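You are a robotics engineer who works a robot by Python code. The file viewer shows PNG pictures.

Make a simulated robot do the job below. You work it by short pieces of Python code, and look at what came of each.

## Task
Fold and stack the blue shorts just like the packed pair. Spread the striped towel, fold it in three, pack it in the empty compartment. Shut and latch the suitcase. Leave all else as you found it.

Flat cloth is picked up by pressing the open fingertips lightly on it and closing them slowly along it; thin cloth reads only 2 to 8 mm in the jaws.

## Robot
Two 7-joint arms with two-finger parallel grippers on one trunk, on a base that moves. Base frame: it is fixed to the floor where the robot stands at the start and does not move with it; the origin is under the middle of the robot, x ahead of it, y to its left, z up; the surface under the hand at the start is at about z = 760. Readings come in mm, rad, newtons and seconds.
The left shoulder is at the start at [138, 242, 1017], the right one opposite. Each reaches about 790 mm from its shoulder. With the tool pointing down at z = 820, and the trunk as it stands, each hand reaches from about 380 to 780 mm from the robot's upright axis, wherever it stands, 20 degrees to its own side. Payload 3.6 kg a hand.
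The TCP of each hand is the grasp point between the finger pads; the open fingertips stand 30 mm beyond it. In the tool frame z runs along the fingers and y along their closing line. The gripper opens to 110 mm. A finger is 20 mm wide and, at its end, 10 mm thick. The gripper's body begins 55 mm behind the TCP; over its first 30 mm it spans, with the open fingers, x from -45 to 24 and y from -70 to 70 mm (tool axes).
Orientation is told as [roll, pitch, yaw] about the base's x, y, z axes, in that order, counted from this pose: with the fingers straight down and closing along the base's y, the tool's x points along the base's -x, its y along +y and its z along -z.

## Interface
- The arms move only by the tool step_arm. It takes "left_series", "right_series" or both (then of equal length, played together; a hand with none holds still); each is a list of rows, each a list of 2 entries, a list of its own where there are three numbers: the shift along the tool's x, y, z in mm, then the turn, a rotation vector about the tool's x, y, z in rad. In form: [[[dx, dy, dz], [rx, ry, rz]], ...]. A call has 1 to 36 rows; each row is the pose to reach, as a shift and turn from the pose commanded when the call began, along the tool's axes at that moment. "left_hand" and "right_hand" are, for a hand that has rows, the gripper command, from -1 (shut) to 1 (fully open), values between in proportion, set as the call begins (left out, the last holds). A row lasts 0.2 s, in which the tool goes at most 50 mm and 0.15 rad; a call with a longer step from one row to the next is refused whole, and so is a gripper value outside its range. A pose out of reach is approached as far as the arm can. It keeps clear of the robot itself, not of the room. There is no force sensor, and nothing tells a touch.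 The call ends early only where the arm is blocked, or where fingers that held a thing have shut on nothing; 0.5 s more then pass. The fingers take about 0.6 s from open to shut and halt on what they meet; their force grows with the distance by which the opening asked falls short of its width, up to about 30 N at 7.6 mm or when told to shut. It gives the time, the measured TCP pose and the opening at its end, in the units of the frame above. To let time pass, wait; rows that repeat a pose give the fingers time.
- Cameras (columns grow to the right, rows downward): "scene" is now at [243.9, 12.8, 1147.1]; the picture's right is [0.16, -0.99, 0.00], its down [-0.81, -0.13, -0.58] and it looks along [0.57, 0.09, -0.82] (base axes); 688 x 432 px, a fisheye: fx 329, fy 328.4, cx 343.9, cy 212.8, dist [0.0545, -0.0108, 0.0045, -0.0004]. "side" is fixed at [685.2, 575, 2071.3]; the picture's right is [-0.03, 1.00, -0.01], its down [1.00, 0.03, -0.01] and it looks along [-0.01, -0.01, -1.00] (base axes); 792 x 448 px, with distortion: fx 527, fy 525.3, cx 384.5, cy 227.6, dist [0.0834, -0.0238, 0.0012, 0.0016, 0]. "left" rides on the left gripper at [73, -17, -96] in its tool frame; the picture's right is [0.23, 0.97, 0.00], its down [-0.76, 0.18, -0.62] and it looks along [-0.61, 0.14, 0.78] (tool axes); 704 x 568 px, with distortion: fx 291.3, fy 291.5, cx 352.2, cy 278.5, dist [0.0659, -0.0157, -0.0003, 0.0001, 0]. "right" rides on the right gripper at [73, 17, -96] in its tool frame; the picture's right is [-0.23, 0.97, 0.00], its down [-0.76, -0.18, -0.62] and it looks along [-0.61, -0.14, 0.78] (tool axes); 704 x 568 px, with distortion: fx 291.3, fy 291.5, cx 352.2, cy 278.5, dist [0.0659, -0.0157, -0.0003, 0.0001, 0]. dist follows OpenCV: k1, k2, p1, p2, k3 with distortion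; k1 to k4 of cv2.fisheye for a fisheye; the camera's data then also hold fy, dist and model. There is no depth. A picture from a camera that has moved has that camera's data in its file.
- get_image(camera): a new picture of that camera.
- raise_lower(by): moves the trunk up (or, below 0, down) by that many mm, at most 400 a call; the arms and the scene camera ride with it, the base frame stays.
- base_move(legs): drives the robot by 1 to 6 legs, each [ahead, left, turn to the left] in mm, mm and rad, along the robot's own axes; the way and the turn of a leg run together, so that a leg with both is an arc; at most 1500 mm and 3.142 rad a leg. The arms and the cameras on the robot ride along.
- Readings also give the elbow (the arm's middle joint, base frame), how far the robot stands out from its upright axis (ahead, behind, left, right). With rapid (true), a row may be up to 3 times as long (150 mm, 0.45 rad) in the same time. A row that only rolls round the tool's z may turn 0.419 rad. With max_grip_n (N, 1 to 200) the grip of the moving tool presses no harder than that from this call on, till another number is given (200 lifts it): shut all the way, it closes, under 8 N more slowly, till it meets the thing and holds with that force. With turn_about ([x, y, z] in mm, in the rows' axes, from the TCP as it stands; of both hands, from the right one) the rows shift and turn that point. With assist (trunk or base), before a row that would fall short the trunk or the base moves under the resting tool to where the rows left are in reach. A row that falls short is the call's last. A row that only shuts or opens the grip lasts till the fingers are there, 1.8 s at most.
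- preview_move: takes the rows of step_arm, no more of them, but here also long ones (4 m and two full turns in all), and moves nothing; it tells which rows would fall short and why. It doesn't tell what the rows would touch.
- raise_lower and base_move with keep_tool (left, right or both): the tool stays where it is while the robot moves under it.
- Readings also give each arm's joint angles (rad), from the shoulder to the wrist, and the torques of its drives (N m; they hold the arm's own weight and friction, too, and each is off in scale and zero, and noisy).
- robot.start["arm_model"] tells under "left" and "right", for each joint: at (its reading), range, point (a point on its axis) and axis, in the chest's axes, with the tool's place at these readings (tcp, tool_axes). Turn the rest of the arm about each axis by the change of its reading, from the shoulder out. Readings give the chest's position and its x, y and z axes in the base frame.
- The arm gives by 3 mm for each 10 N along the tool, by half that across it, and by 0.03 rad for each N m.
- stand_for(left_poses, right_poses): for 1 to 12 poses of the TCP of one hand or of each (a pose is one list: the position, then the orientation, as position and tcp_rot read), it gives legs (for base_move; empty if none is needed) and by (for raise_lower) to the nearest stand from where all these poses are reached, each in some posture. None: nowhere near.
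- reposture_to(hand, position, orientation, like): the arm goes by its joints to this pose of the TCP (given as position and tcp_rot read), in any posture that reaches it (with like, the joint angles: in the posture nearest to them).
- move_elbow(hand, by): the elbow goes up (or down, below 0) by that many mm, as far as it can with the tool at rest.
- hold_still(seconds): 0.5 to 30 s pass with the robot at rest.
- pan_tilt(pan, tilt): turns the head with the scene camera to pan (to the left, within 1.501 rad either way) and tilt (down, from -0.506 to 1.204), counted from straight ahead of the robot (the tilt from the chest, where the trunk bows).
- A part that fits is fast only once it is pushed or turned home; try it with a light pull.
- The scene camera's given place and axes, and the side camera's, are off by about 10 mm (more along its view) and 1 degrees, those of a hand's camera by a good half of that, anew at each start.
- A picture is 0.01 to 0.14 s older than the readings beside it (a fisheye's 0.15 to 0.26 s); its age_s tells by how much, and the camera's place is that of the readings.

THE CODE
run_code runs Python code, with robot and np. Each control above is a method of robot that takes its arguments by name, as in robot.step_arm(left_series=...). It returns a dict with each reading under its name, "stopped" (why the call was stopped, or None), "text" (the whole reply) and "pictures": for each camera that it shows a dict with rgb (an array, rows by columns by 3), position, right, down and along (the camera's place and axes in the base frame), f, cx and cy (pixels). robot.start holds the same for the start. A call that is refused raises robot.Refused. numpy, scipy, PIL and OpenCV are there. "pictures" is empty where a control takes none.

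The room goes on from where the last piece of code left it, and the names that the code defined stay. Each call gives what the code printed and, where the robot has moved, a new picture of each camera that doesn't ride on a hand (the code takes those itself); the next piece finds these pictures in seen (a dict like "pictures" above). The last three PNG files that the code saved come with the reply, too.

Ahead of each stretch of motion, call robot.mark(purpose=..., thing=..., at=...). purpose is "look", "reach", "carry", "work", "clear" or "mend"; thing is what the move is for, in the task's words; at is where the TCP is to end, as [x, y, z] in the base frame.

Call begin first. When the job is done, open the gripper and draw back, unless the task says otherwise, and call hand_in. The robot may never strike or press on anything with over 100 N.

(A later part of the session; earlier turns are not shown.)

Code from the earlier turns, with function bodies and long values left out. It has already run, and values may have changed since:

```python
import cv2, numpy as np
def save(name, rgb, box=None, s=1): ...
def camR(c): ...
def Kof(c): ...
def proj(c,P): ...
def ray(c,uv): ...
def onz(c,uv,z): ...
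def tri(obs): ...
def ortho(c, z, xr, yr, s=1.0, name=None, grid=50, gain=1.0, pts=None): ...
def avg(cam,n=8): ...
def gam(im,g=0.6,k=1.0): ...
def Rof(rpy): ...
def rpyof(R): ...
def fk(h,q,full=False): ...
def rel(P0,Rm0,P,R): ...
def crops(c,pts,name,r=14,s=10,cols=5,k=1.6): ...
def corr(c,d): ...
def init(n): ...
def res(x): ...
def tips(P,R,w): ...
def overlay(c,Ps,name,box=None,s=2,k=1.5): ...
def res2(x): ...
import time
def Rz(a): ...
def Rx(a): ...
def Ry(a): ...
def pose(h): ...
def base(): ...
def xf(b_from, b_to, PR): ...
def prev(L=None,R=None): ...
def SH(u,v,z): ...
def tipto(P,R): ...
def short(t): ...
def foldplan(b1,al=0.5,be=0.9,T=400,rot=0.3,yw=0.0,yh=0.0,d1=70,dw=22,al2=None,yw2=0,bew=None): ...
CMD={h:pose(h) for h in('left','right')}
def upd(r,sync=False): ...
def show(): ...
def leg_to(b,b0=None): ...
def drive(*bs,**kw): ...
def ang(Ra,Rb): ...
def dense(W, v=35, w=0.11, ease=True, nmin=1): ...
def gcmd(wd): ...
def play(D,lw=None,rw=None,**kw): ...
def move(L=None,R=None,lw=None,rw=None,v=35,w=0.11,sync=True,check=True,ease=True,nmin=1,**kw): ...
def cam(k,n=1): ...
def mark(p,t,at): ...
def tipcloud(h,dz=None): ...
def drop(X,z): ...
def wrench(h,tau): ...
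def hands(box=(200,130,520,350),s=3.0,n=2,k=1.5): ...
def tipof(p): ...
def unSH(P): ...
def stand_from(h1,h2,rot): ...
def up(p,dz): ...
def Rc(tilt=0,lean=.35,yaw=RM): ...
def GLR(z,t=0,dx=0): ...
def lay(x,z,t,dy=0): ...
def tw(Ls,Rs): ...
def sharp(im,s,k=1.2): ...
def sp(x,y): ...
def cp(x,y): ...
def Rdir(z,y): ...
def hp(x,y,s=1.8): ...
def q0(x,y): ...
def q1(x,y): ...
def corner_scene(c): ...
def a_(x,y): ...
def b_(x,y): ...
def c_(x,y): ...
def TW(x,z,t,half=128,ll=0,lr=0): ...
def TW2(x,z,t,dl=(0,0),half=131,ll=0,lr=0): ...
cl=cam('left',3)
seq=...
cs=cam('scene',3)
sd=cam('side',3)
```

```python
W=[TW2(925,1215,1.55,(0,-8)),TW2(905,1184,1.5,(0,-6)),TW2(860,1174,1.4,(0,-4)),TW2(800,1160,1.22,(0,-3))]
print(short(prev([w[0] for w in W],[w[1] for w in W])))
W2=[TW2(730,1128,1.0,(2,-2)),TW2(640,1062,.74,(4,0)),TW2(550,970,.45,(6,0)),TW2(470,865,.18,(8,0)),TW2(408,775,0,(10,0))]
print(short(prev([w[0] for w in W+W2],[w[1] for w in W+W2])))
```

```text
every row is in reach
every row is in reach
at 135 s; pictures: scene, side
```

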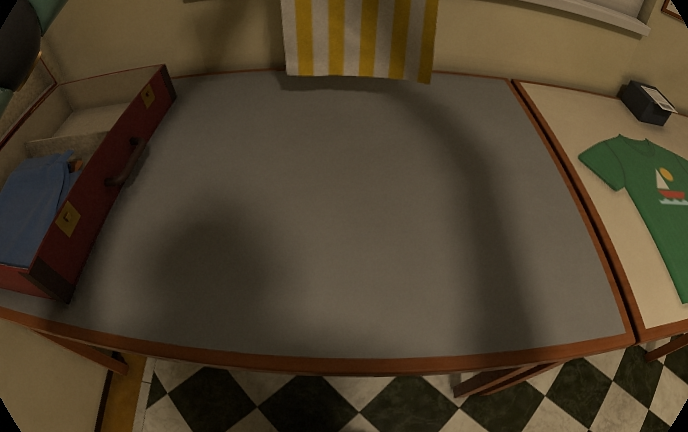

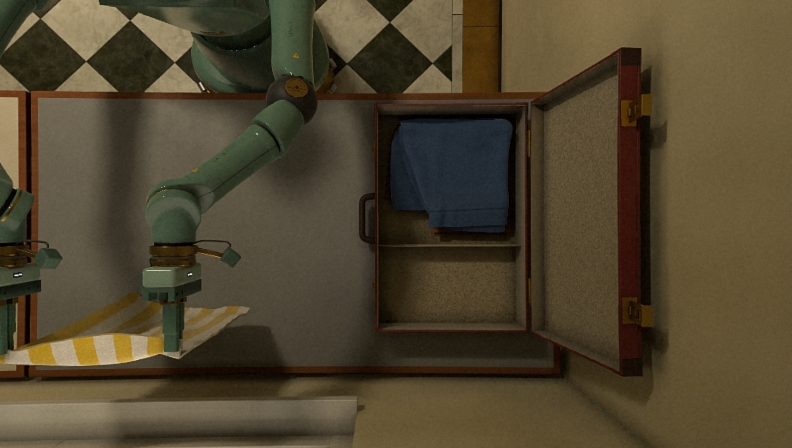

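```python
mark('work','striped towel',W[-1][1][0])
r=move([w[0] for w in W],[w[1] for w in W],v=28,w=.09)
show()
cs=cam('scene',3); sd=cam('side',3)
save('a.png',gam(cs['f32'],.7,1.3),(220,0,500,170),4); save('b.png',gam(sd['f32'],.7,1.3),(0,200,330,400),4)
```

```text
left [767.3, 246.6, 1166.2] [1.223, -0.001, -1.539] w 2.9 err [-0.1 -0.2 -1.1] elbow [449.1, 451.2, 1088.0]
   q [2.103, 0.37, -1.15, 1.429, 1.155, -1.662, -0.131] tau [17.15, 0.17, 6.63, -0.69, -0.7, 0.17, 0.0]
right [776.5, -15.0, 1169.3] [1.227, 0.007, -1.536] w 2.6 err [ 0.2  0.1 -1. ] elbow [422.2, -244.1, 1171.1]
   q [2.484, 0.496, -1.735, 1.461, -2.499, 1.265, -0.754] tau [17.32, -0.77, 7.51, -4.34, -0.94, -0.37, 0.03]
base [31.2, 109.2, 0.034] chest [149.5, 111.9, 1023.9] t 137.1
at 138 s; pictures: scene, side, a.png, b.png
```

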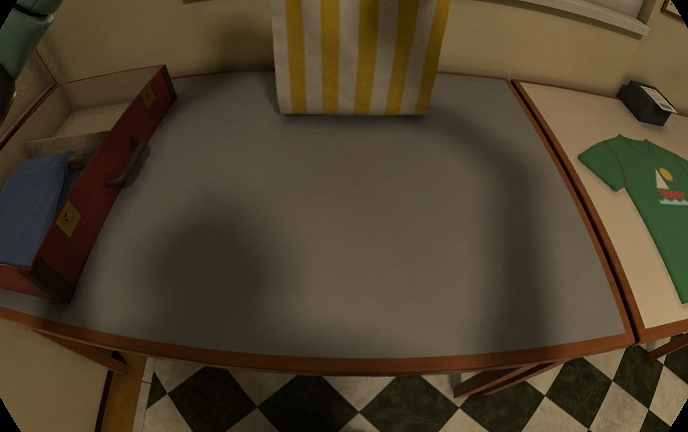

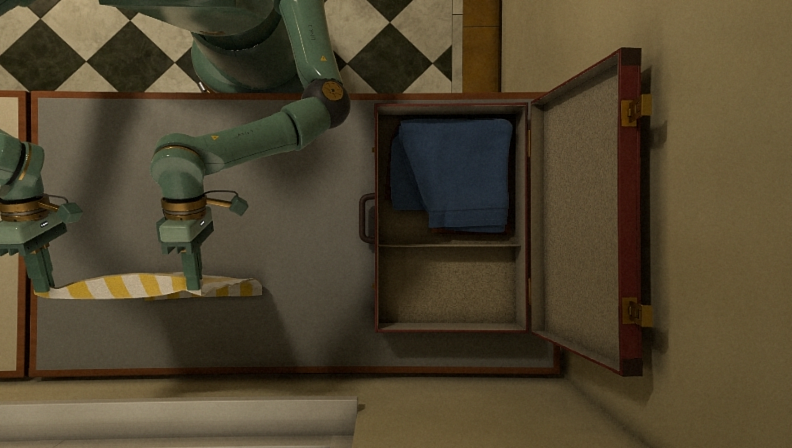

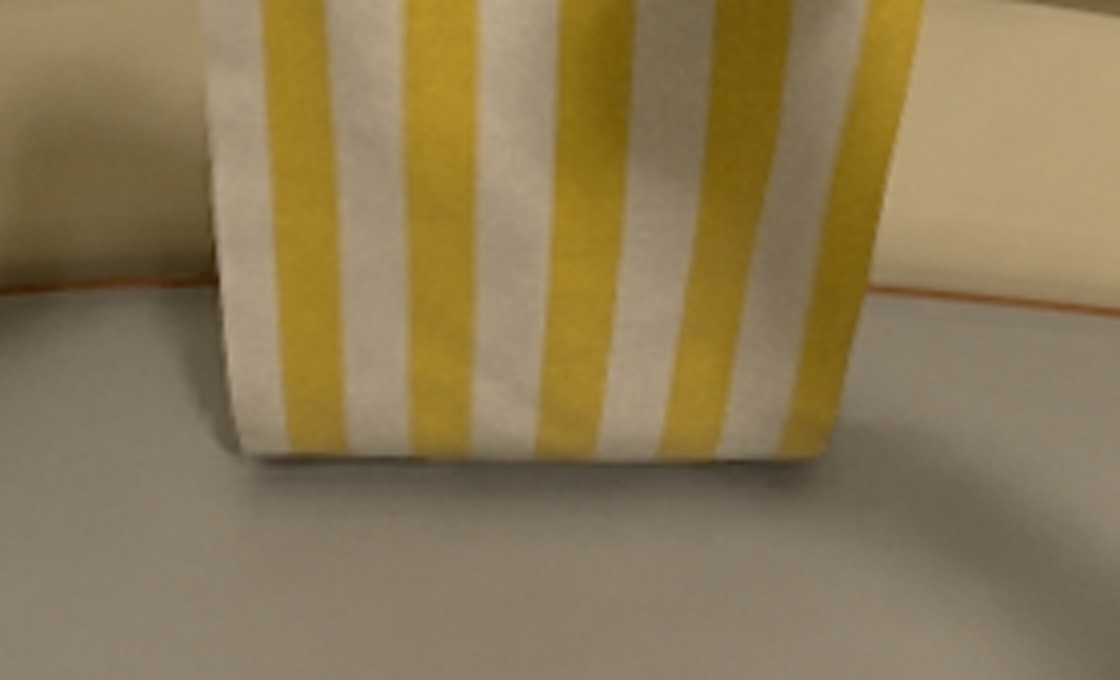

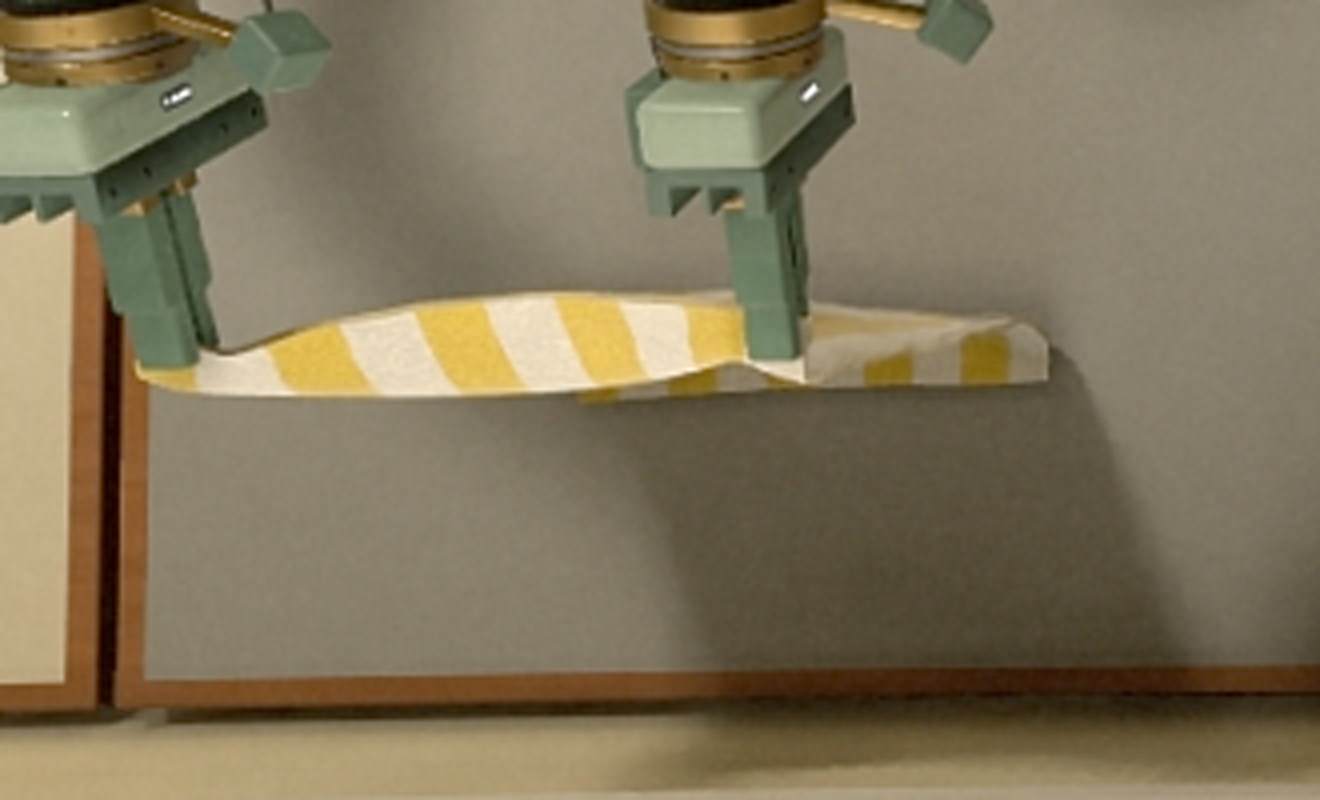

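```python
print(onz(sd,(1047/4,200+380/4),762), onz(sd,(582/4,200+403/4),762))
print(onz(cs,(220+242/4,453/4),768), onz(cs,(220+825/4,456/4),768))
cl,cr=hands((0,0,704,568),1.3)
```

```text
[[855.77020911 266.84697428 762.        ]] [[877.18935383 -14.88869858 762.        ]]
[[825.09294548 267.99443581 768.        ]] [[839.74059348 -24.8346169  768.        ]]
at 139 s; pictures: a.png, b.png
```

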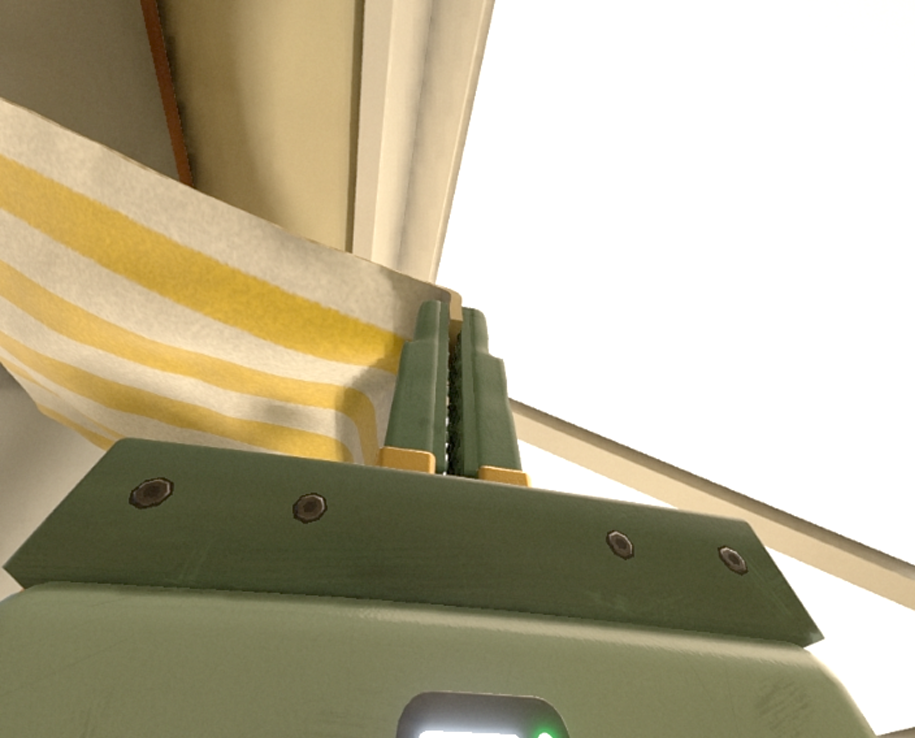

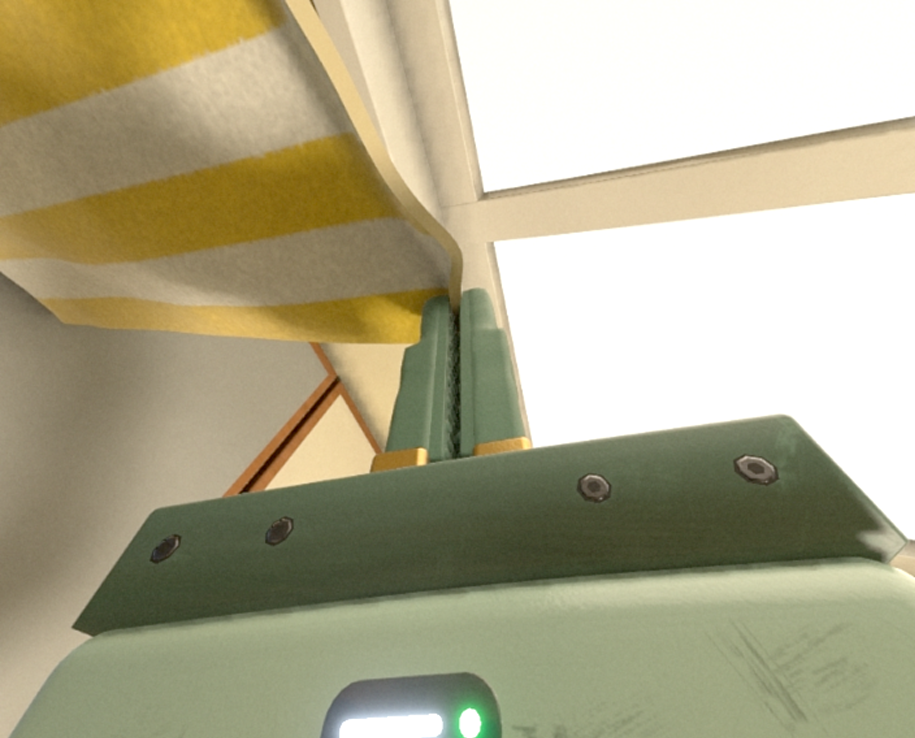

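```python
W2=[TW2(730,1100,1.0,(0,-2)),TW2(640,1018,.72,(0,0)),TW2(550,928,.42,(0,0)),TW2(470,845,.16,(0,0)),TW2(412,774,0,(0,0))]
mark('work','striped towel',W2[-1][1][0])
r=move([w[0] for w in W2],[w[1] for w in W2],v=32,w=.10)
show()
cs=cam('scene',3); sd=cam('side',3)
ortho(sd,763,(330,960),(-120,340),1.6,'a.png',gain=1.6); ortho(cs,763,(330,960),(-120,340),1.6,'b.png',gain=1.6);
```

```text
left [406.2, 232.6, 805.9] [-0.002, -0.007, -1.532] w 2.9 err [-1.3 -1.9  1.9] elbow [423.1, 523.1, 994.8]
   q [1.822, 0.63, -1.576, 2.391, 2.105, -1.92, 0.817] tau [11.88, 1.0, 5.89, -0.22, 0.24, 0.04, -0.03]
right [416.4, -27.3, 804.9] [-0.002, -0.002, -1.538] w 2.6 err [-0.1  0.   0.9] elbow [427.7, -308.0, 1065.2]
   q [2.129, 0.726, -1.895, 2.436, -2.065, 1.59, -0.36] tau [12.2, -0.14, 6.57, 0.0, 0.31, 0.06, -0.02]
base [31.1, 109.2, 0.034] chest [149.1, 111.9, 1024.2] t 143.1
at 143 s; pictures: scene, side, a.png, b.png
```

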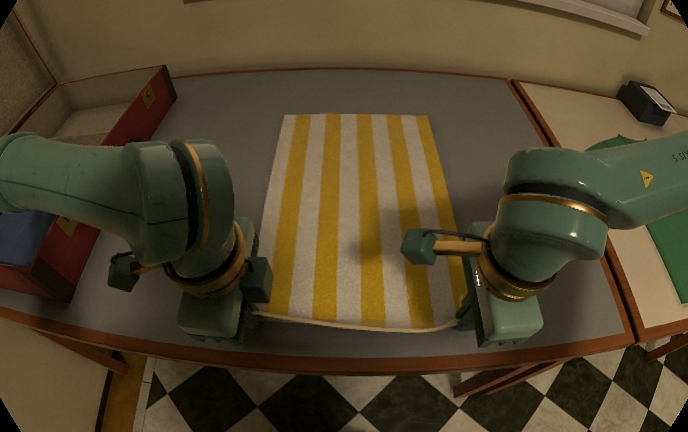

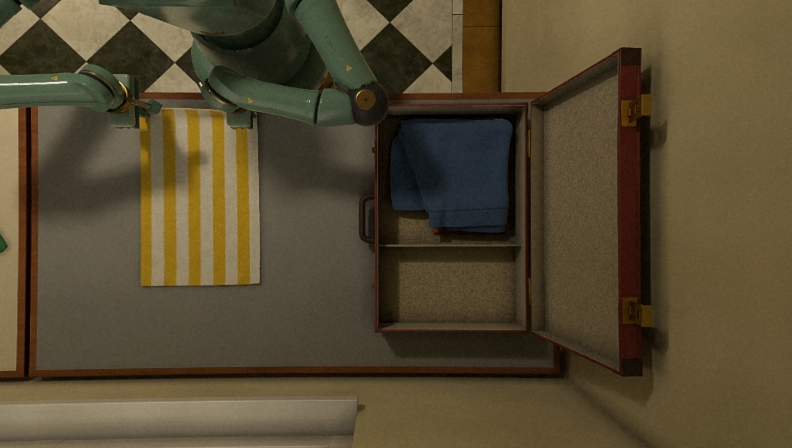

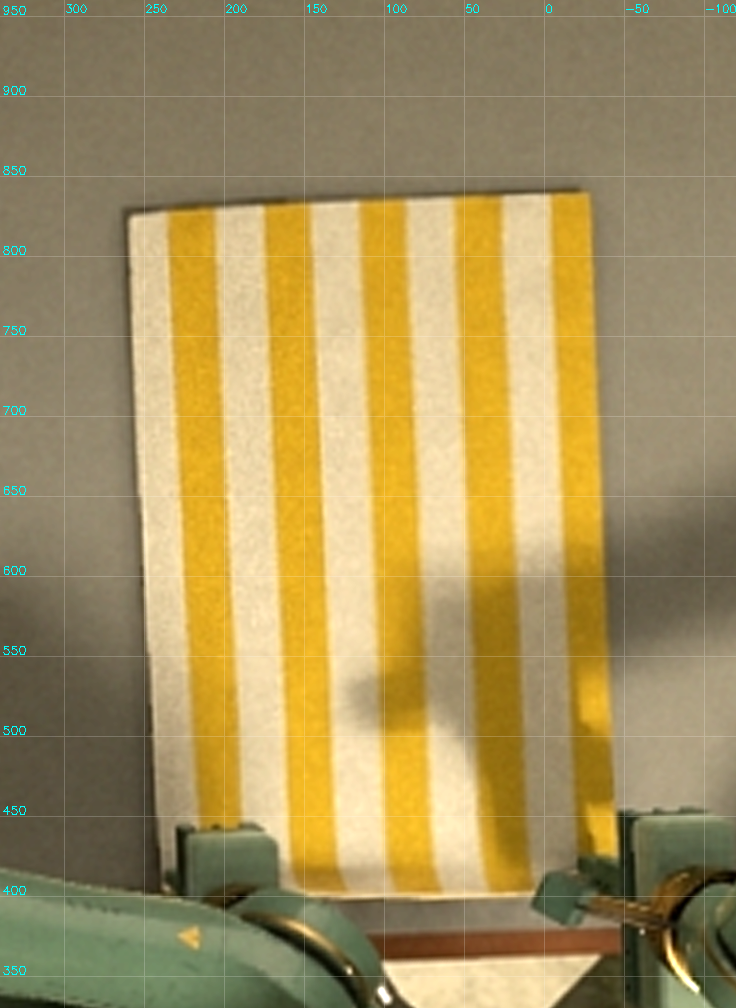

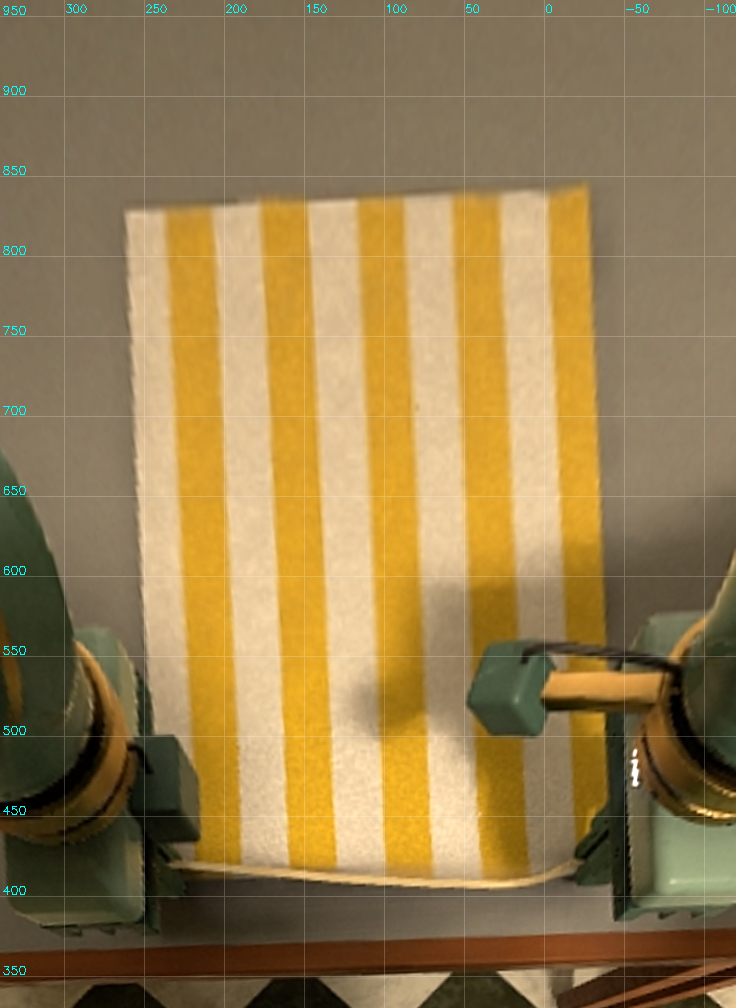

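```python
w=TW2(408,800,0)
mark('clear','striped towel',w[1][0])
a=TW2(410,776,0)
r=play({'left':[CMD['left'],a[0],up(a[0],8),w[0],w[0]],'right':[CMD['right'],a[1],up(a[1],8),w[1],w[1]]},lw=56,rw=56)
show()
cs=cam('scene',3); sd=cam('side',3)
ortho(cs,763,(330,960),(-120,340),1.6,'c.png',gain=1.6);
cl,cr=hands((100,50,600,400),2)
```

```text
left [402.9, 232.7, 832.1] [-0.002, -0.007, -1.532] w 56.4 err [-0.6 -1.7  2.1] elbow [424.0, 523.1, 1019.0]
   q [1.908, 0.63, -1.553, 2.407, 2.204, -1.918, 0.834] tau [11.89, -0.17, 5.8, -0.98, 0.08, -0.03, 0.03]
right [412.5, -27.5, 830.4] [-0.002, 0.0, -1.538] w 56.4 err [ 0.  -0.   0.4] elbow [422.0, -311.0, 1079.2]
   q [2.182, 0.738, -1.841, 2.454, -1.99, 1.63, -0.38] tau [11.68, -0.92, 6.35, -1.27, 0.1, -0.01, -0.03]
base [31.1, 109.2, 0.034] chest [149.3, 111.9, 1024.1] t 145.4
at 145 s; pictures: scene, side, c.png, a.png, b.png
```

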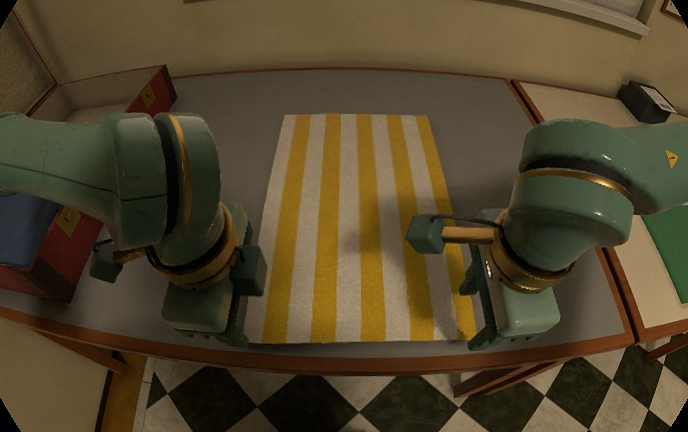

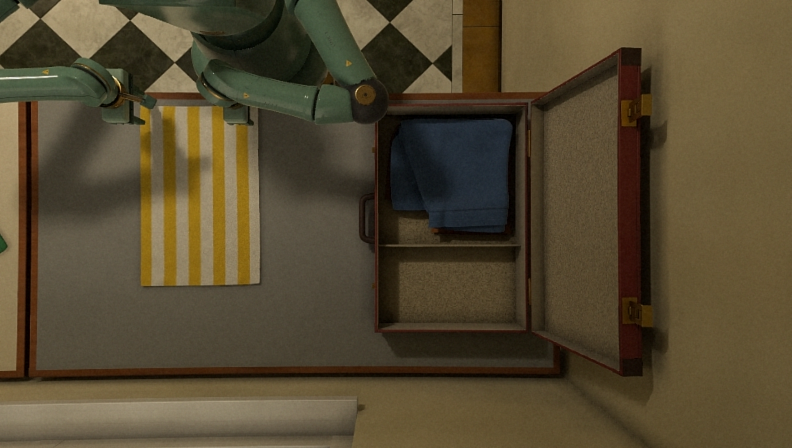

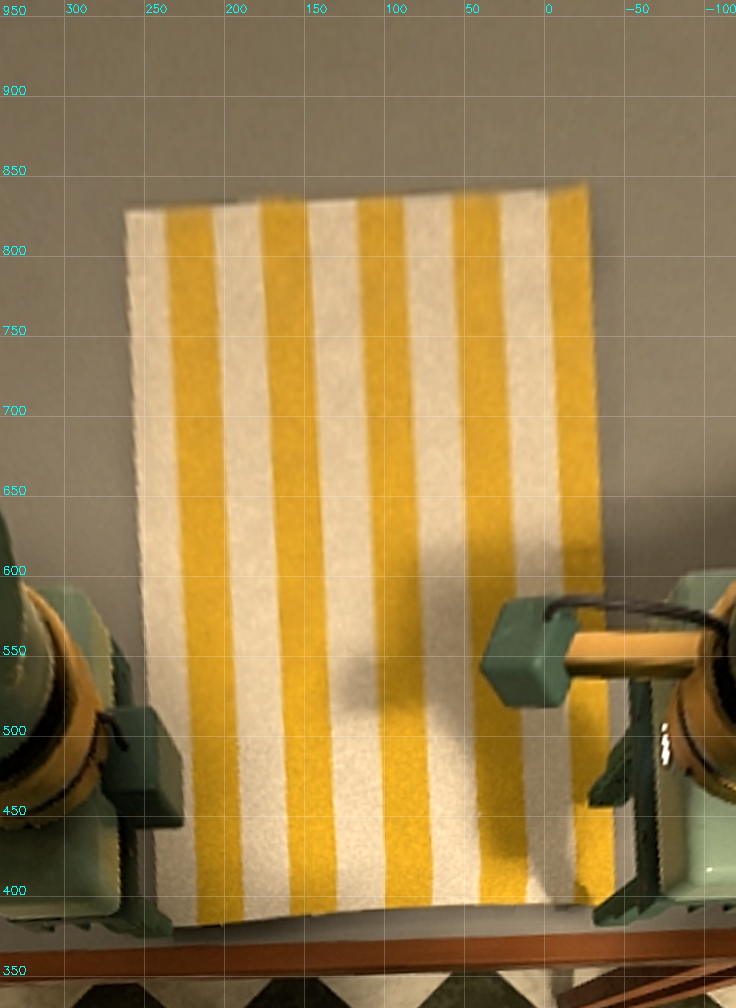

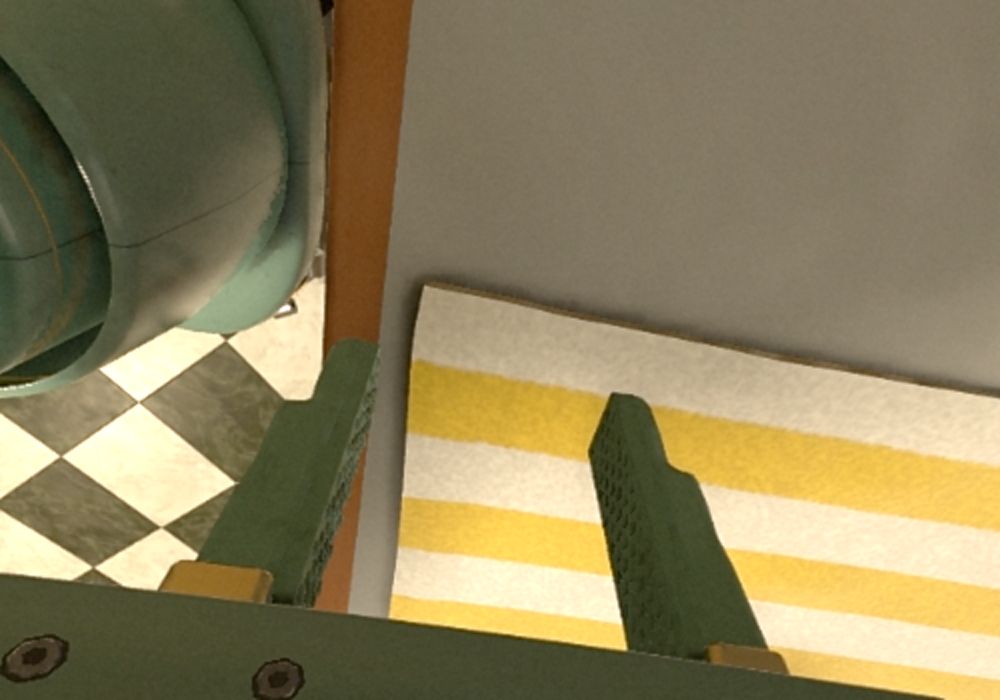

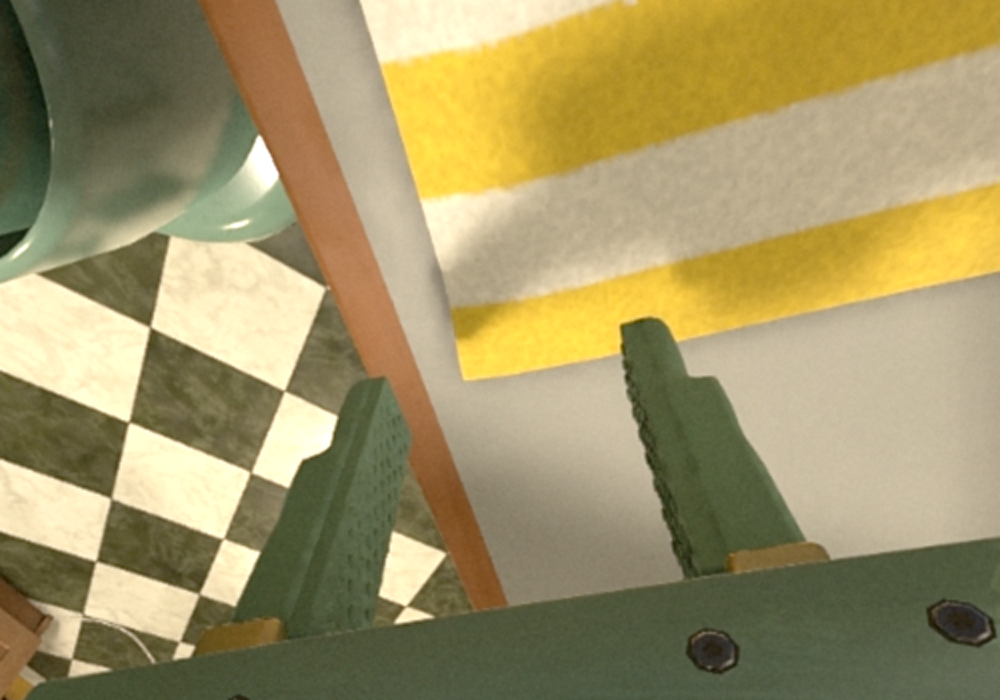

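```python
print('L',onz(cl,(312,193),763), onz(cl,(100+404/2,50+450/2),763),onz(cl,(100+900/2,50+382/2),763))
print('R',onz(cr,(332,239.5),763), onz(cr,(100+421/2,50+200/2),763),onz(cr,(100+900/2,50+290/2),763))
for h,c in(('left',cl),('right',cr)):
    P,R=pose(h); print(h,np.round(proj(c,tips(P,R,56.4)),1))
YC=110
def TP(x,z,t,yl,yr,dl=(0,0),k=0.040):
    # tips of both hands, x taken at the towel's middle line; yl, yr at x=400
    return (tipto([x-k*(yl-100)+dl[0],yl+k*(x-400),z+dl[1]],Rc(t,0,k)), tipto([x-k*(yr-100),yr+k*(x-400),z],Rc(t,0,k)))
for t in (0,-.2,-.3,-.4):
    F=[TP(416,760,0,227,-27),TP(430,820,0,227,-27),TP(500,875,t*.3,227,-27),TP(570,860,t*.7,227,-27),TP(632,782,t,227,-27)]
    print(t,short(prev([w[0] for w in F],[w[1] for w in F])))
```

```text
L [[381.02012905 238.31478924 763.        ]] [[384.86440613 177.24865587 763.        ]] [[532.50694183 245.81571333 763.        ]]
R [[394.37919224 -45.56714746 763.        ]] [[396.77863266   8.72400703 763.        ]] [[522.25391539 -43.28739408 763.        ]]
left [[286.  252.6]
 [265.6 248.8]
 [289.7 217.2]
 [267.5 212.5]
 [392.7 272.5]
 [410.6 275.8]
 [405.5 240.9]
 [424.7 244.7]]
right [[306.8 268. ]
 [289.1 271.5]
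 [293.2 236. ]
 [274.  240.1]
 [413.4 246.5]
 [433.8 242.4]
 [408.7 210.5]
 [431.  205.4]]
0 every row is in reach
-0.2 every row is in reach
-0.3 every row is in reach
-0.4 every row is in reach
at 145 s; pictures: scene, side
```

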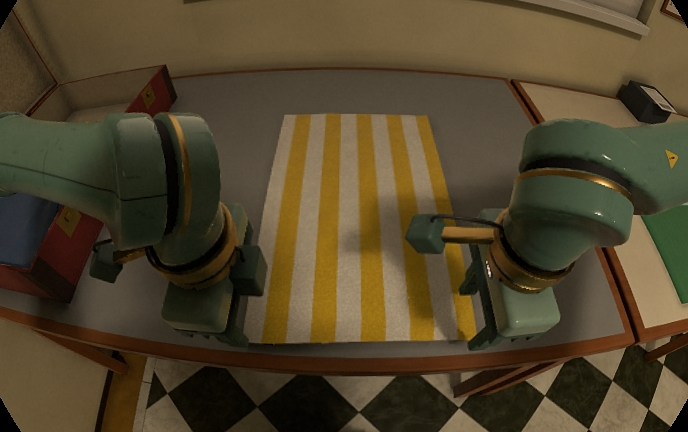

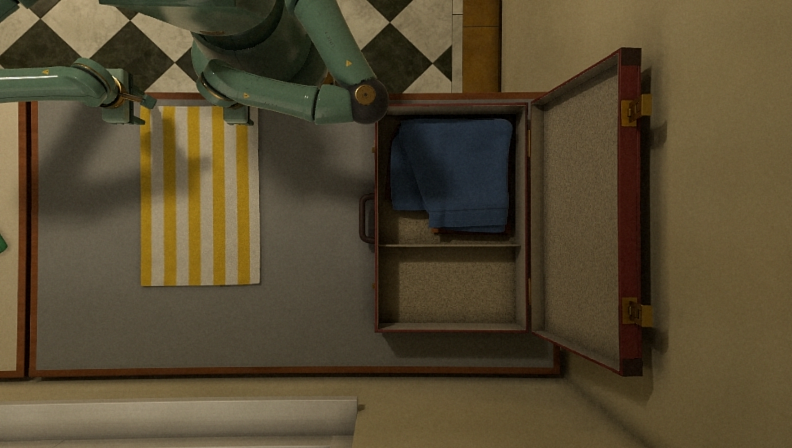

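```python
YL,YR=222,-30
g=TP(419,760,0,YL,YR,(0,-1.5))
mark('reach','striped towel',g[1][0])
a=TP(419,776,0,YL,YR)
r=move([a[0],g[0]],[a[1],g[1]],lw=46,rw=46,v=14)
show()
cl,cr=hands((200,130,520,350),3)
```

```text
left [413.4, 222.0, 792.2] [0.0, 0.002, -1.532] w 46.3 err [-0.7 -0.8  3.7] elbow [429.1, 510.9, 988.1]
   q [1.798, 0.586, -1.606, 2.337, 2.054, -1.906, 0.805] tau [9.31, -0.18, 3.79, 0.13, 0.1, 0.22, 0.0]
right [423.5, -30.1, 794.1] [0.011, -0.002, -1.531] w 46.3 err [-0.7 -0.9  4.1] elbow [427.0, -310.1, 1058.0]
   q [2.103, 0.731, -1.92, 2.412, -2.108, 1.574, -0.38] tau [8.81, -0.92, 3.91, 1.15, 0.87, -0.18, -0.05]
base [31.2, 109.1, 0.034] chest [147.4, 111.8, 1024.9] t 146.6
at 147 s; pictures: scene, side, a.png, b.png
```

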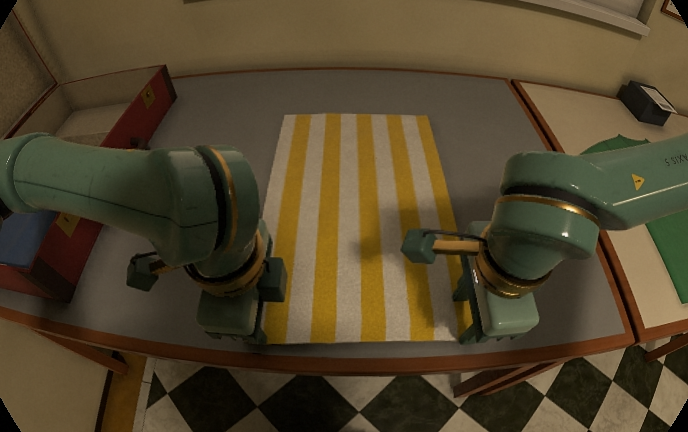

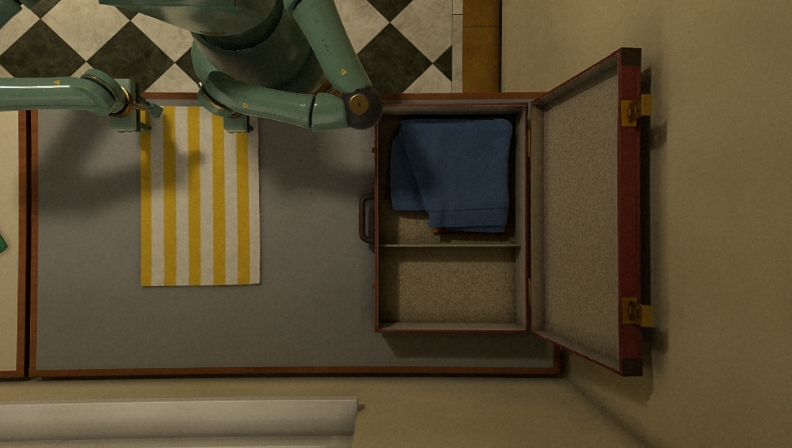

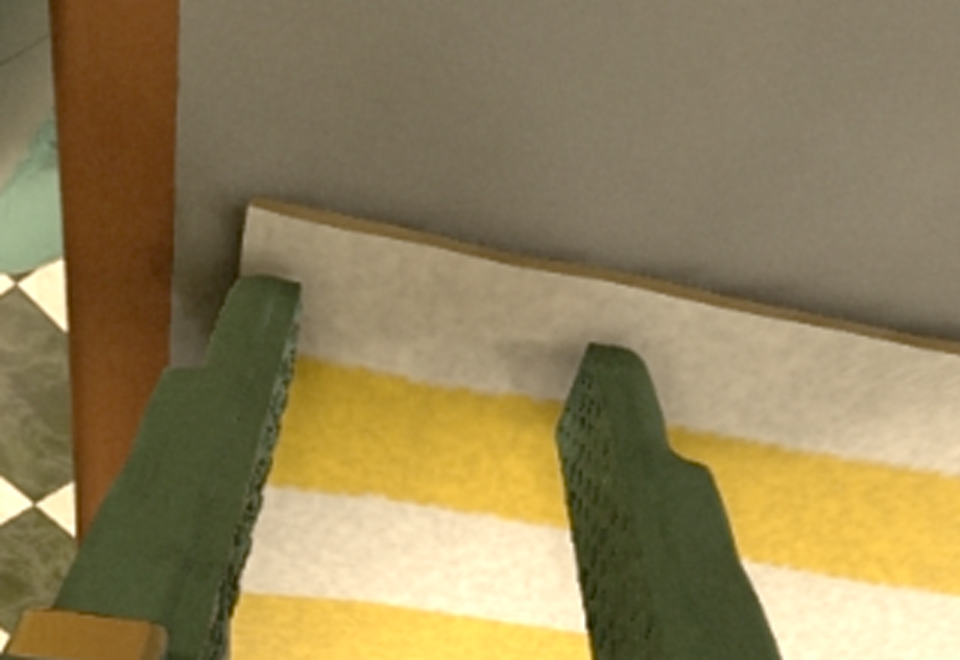

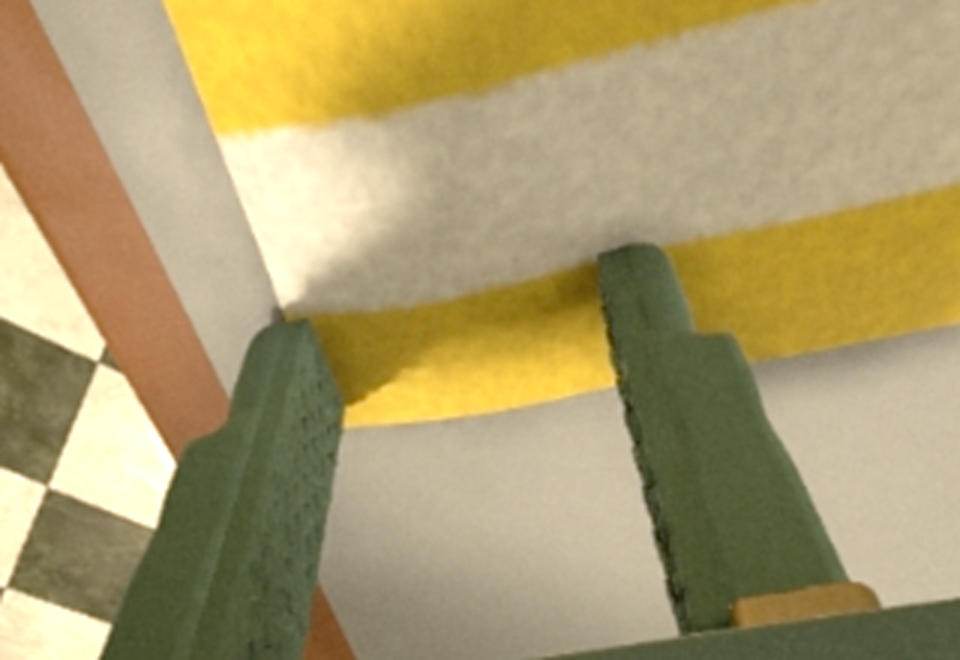

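```python
mark('work','striped towel',g[1][0])
g1=TP(421,761.5,0,YL,YR,(0,-1.5)); g2=TP(424,762,0,YL,YR,(0,-1.5))
r=play({'left':[g1[0],g2[0],g2[0],g2[0],g2[0]],'right':[g1[1],g2[1],g2[1],g2[1],g2[1]]},lw=0,rw=0,max_grip_n=30)
show()
cl,cr=hands((200,130,520,350),3)
```

```text
left [419.2, 222.3, 792.5] [-0.002, 0.004, -1.531] w 8.3 err [ 0.1 -0.7  2. ] elbow [429.1, 510.9, 988.1]
   q [1.801, 0.586, -1.602, 2.32, 2.061, -1.906, 0.787] tau [9.55, -0.03, 3.88, 0.7, -0.01, 0.19, -0.05]
right [428.8, -29.1, 794.4] [0.002, 0.0, -1.53] w 4.4 err [-0.4 -0.1  2.4] elbow [427.9, -309.0, 1058.1]
   q [2.103, 0.731, -1.915, 2.391, -2.089, 1.573, -0.403] tau [11.22, 0.38, 4.32, -0.48, -0.17, 0.1, 0.07]
base [31.2, 109.2, 0.034] chest [148.0, 112.0, 1024.2] t 148.4
at 148 s; pictures: scene, side, a.png, b.png
```

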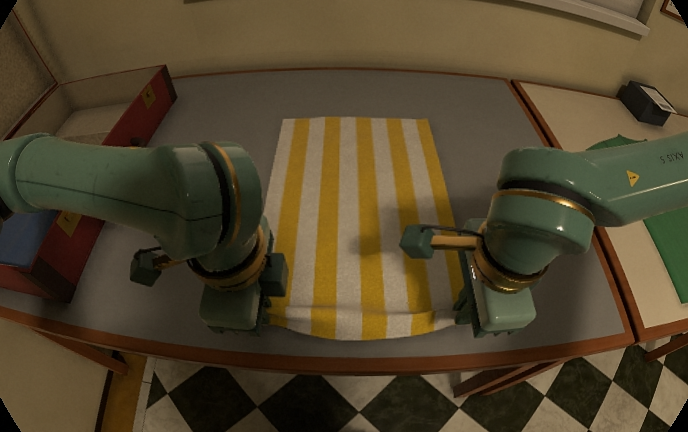

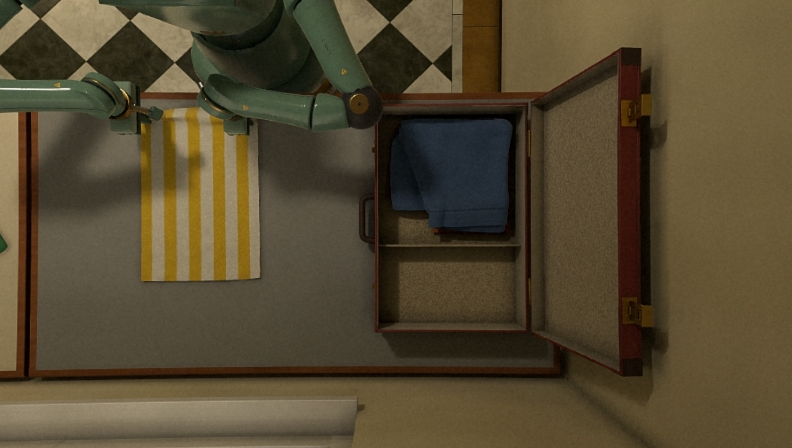

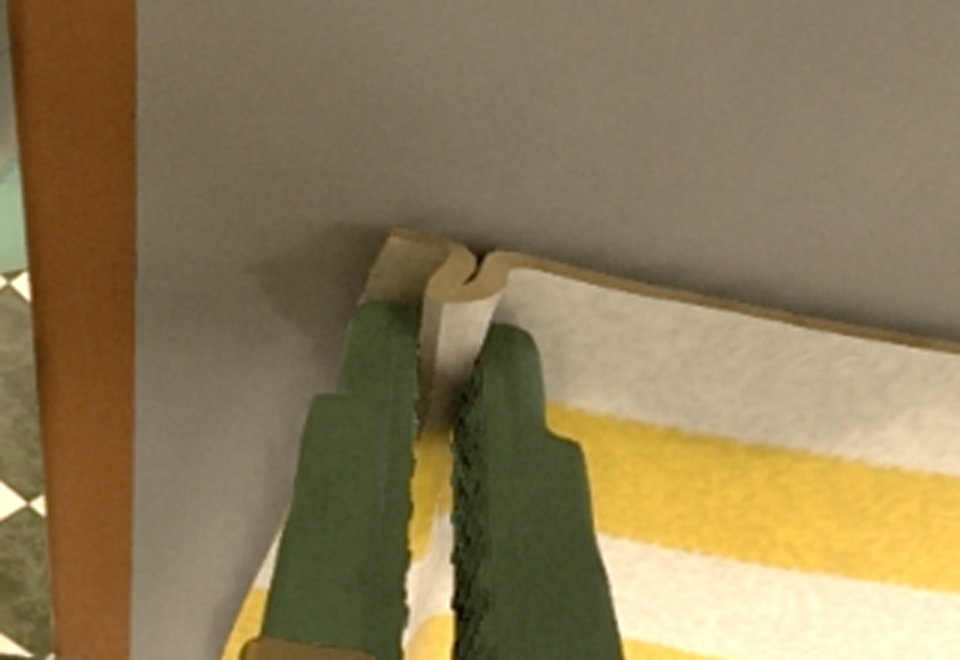

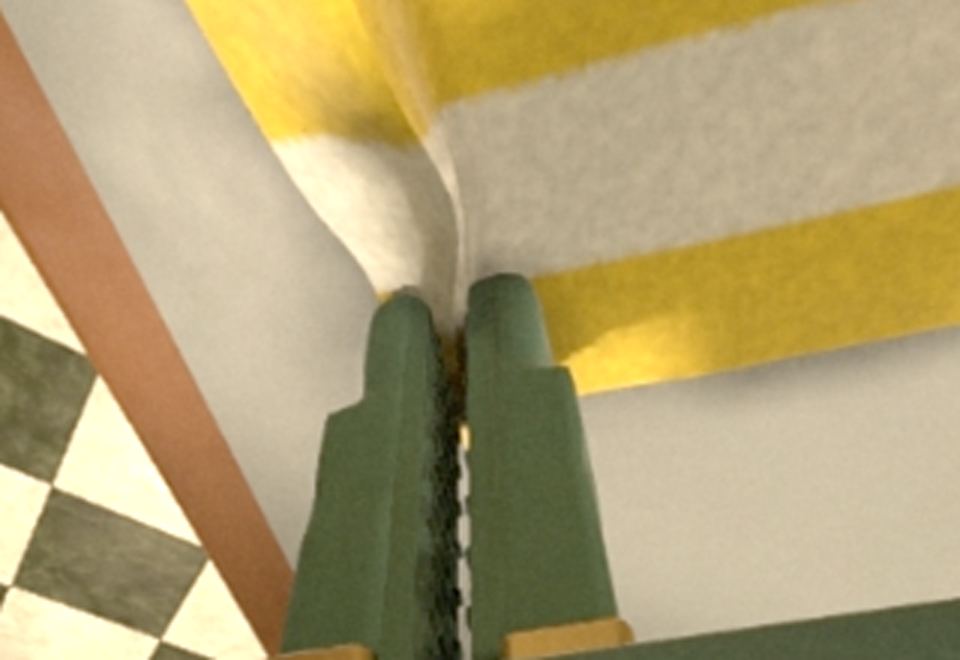

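```python
F=[TP(428,790,0,YL,YR),TP(445,822,-.02,YL,YR),TP(492,850,-.1,YL,YR),TP(550,843,-.24,YL,YR),TP(590,808,-.36,YL,YR),TP(603,784,-.42,YL,YR)]
mark('work','striped towel',F[-1][1][0])
r=move([w[0] for w in F],[w[1] for w in F],v=22,w=.08)
show()
cs=cam('scene',3); sd=cam('side',3)
ortho(cs,766,(430,900),(-120,340),1.8,'c.png',gain=1.6);
cl,cr=hands((60,50,620,400),1.8)
```

```text
left [610.1, 230.9, 809.4] [-0.417, -0.002, -1.534] w 5.2 err [-0.2  0.3 -2. ] elbow [465.2, 420.0, 995.0]
   q [1.831, 0.276, -1.55, 1.107, 2.653, -2.285, 0.131] tau [17.0, -0.16, 6.39, -0.1, 0.21, -0.05, -0.01]
right [620.6, -21.9, 809.2] [-0.421, -0.002, -1.529] w 4.2 err [ 0.2 -0.5 -2.2] elbow [479.1, -195.0, 1053.1]
   q [2.063, 0.328, -1.997, 1.15, -1.646, 1.976, -1.513] tau [19.07, 0.57, 6.47, -2.93, 0.33, 0.23, -0.01]
base [31.1, 109.2, 0.034] chest [149.0, 111.8, 1023.6] t 151.7
at 152 s; pictures: scene, side, c.png, a.png, b.png
```

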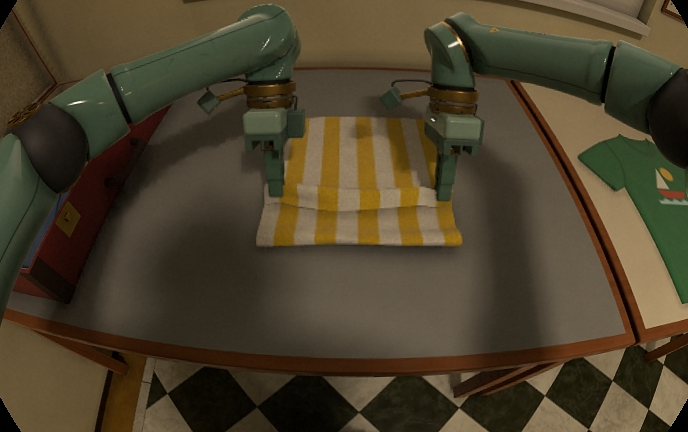

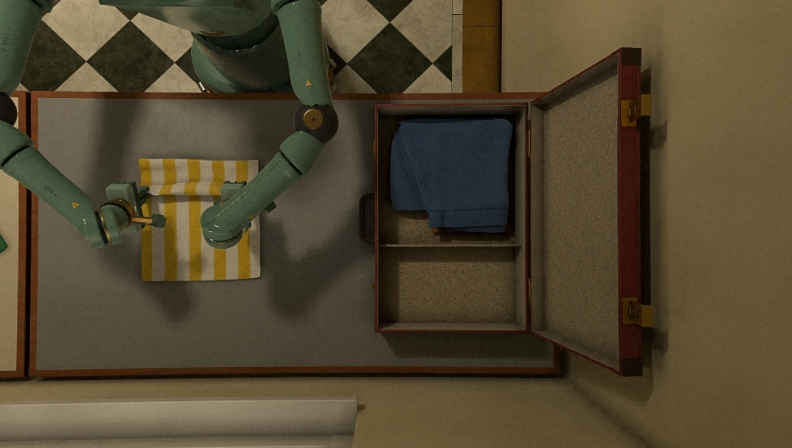

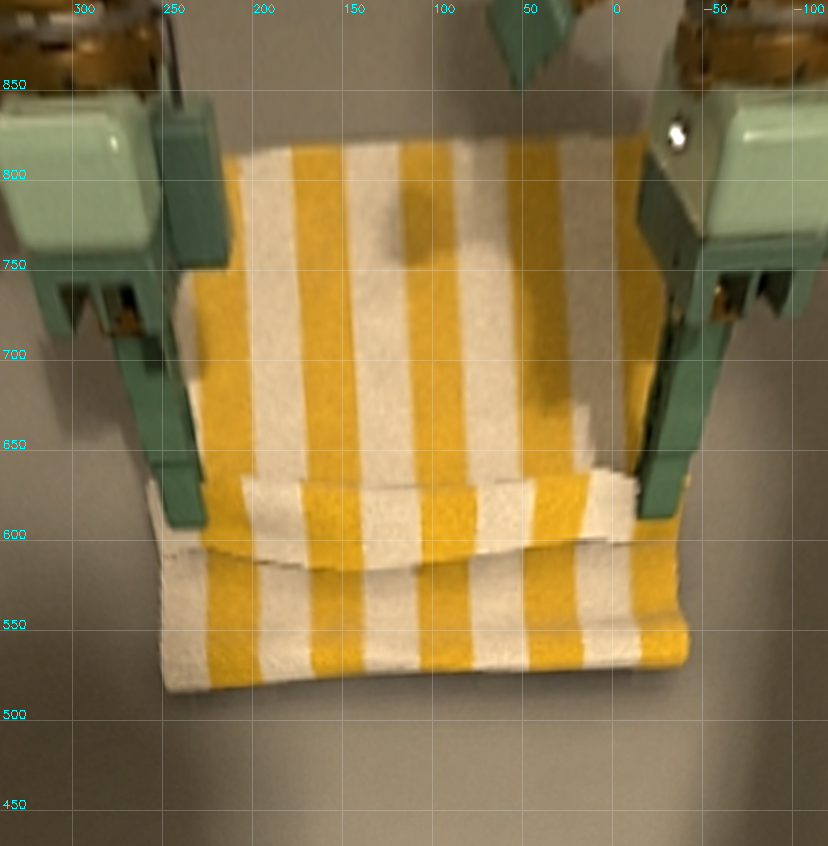

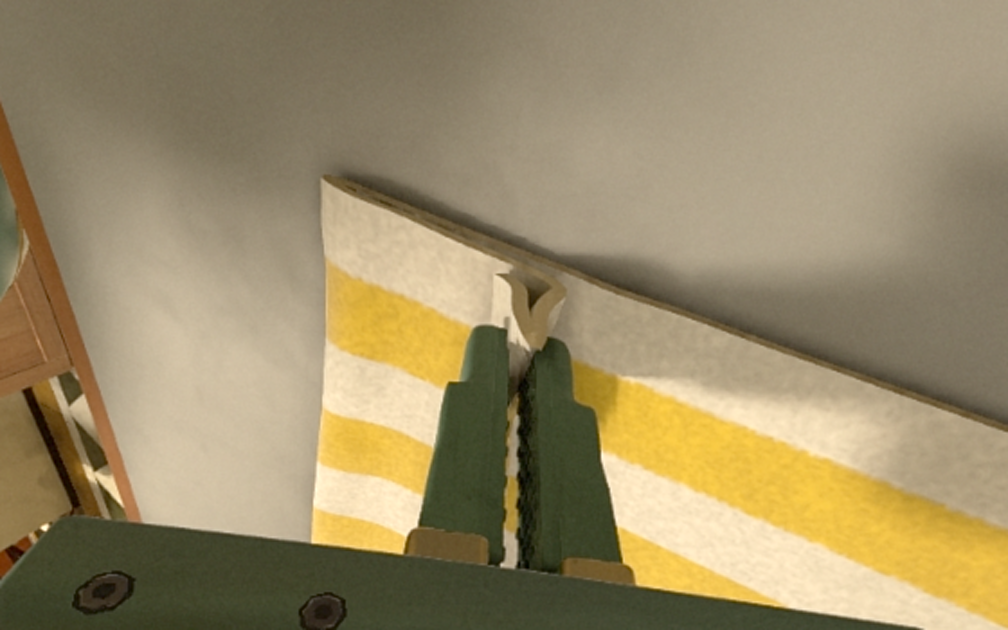

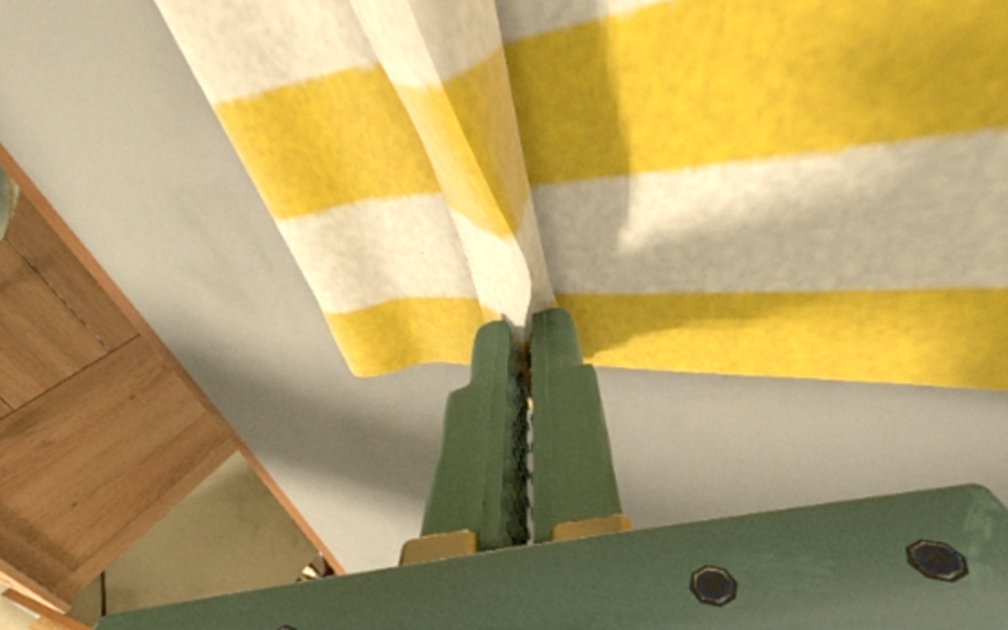

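```python
S=[TP(609,781,-.34,YL,YR),TP(620,779,-.25,YL,YR),TP(634,777,-.16,YL,YR),TP(650,776,-.08,YL,YR),TP(667,776,0,YL,YR),TP(684,777,0,YL,YR),TP(698,783,0,YL,YR),TP(708,796,0,YL,YR)]
print(short(prev([w[0] for w in S],[w[1] for w in S])))
mark('work','striped towel',S[-1][1][0])
r=play({'left':[w[0] for w in S],'right':[w[1] for w in S]},lw=40,rw=40)
show()
cs=cam('scene',3); sd=cam('side',3)
ortho(cs,766,(430,900),(-120,340),1.8,'c.png',gain=1.6);
cl,cr=hands((60,50,620,400),1.8)
```

```text
every row is in reach
left [702.4, 234.1, 824.2] [0.002, 0.002, -1.532] w 40.0 err [-0.7 -0.2 -1.8] elbow [468.0, 403.8, 992.9]
   q [1.81, 0.222, -1.375, 1.0, 2.082, -2.047, -0.115] tau [18.67, 0.82, 5.54, 1.48, -0.08, 0.07, 0.04]
right [713.9, -17.9, 823.4] [-0.002, -0.005, -1.532] w 40.0 err [ 0.7 -0.2 -2.6] elbow [480.9, -184.1, 1056.9]
   q [2.07, 0.295, -1.923, 1.04, -1.787, 1.672, -1.393] tau [20.19, 0.95, 6.5, -2.6, -0.06, -0.08, 0.06]
base [31.1, 109.2, 0.034] chest [149.2, 111.7, 1023.5] t 153.8
at 154 s; pictures: scene, side, c.png, a.png, b.png
```

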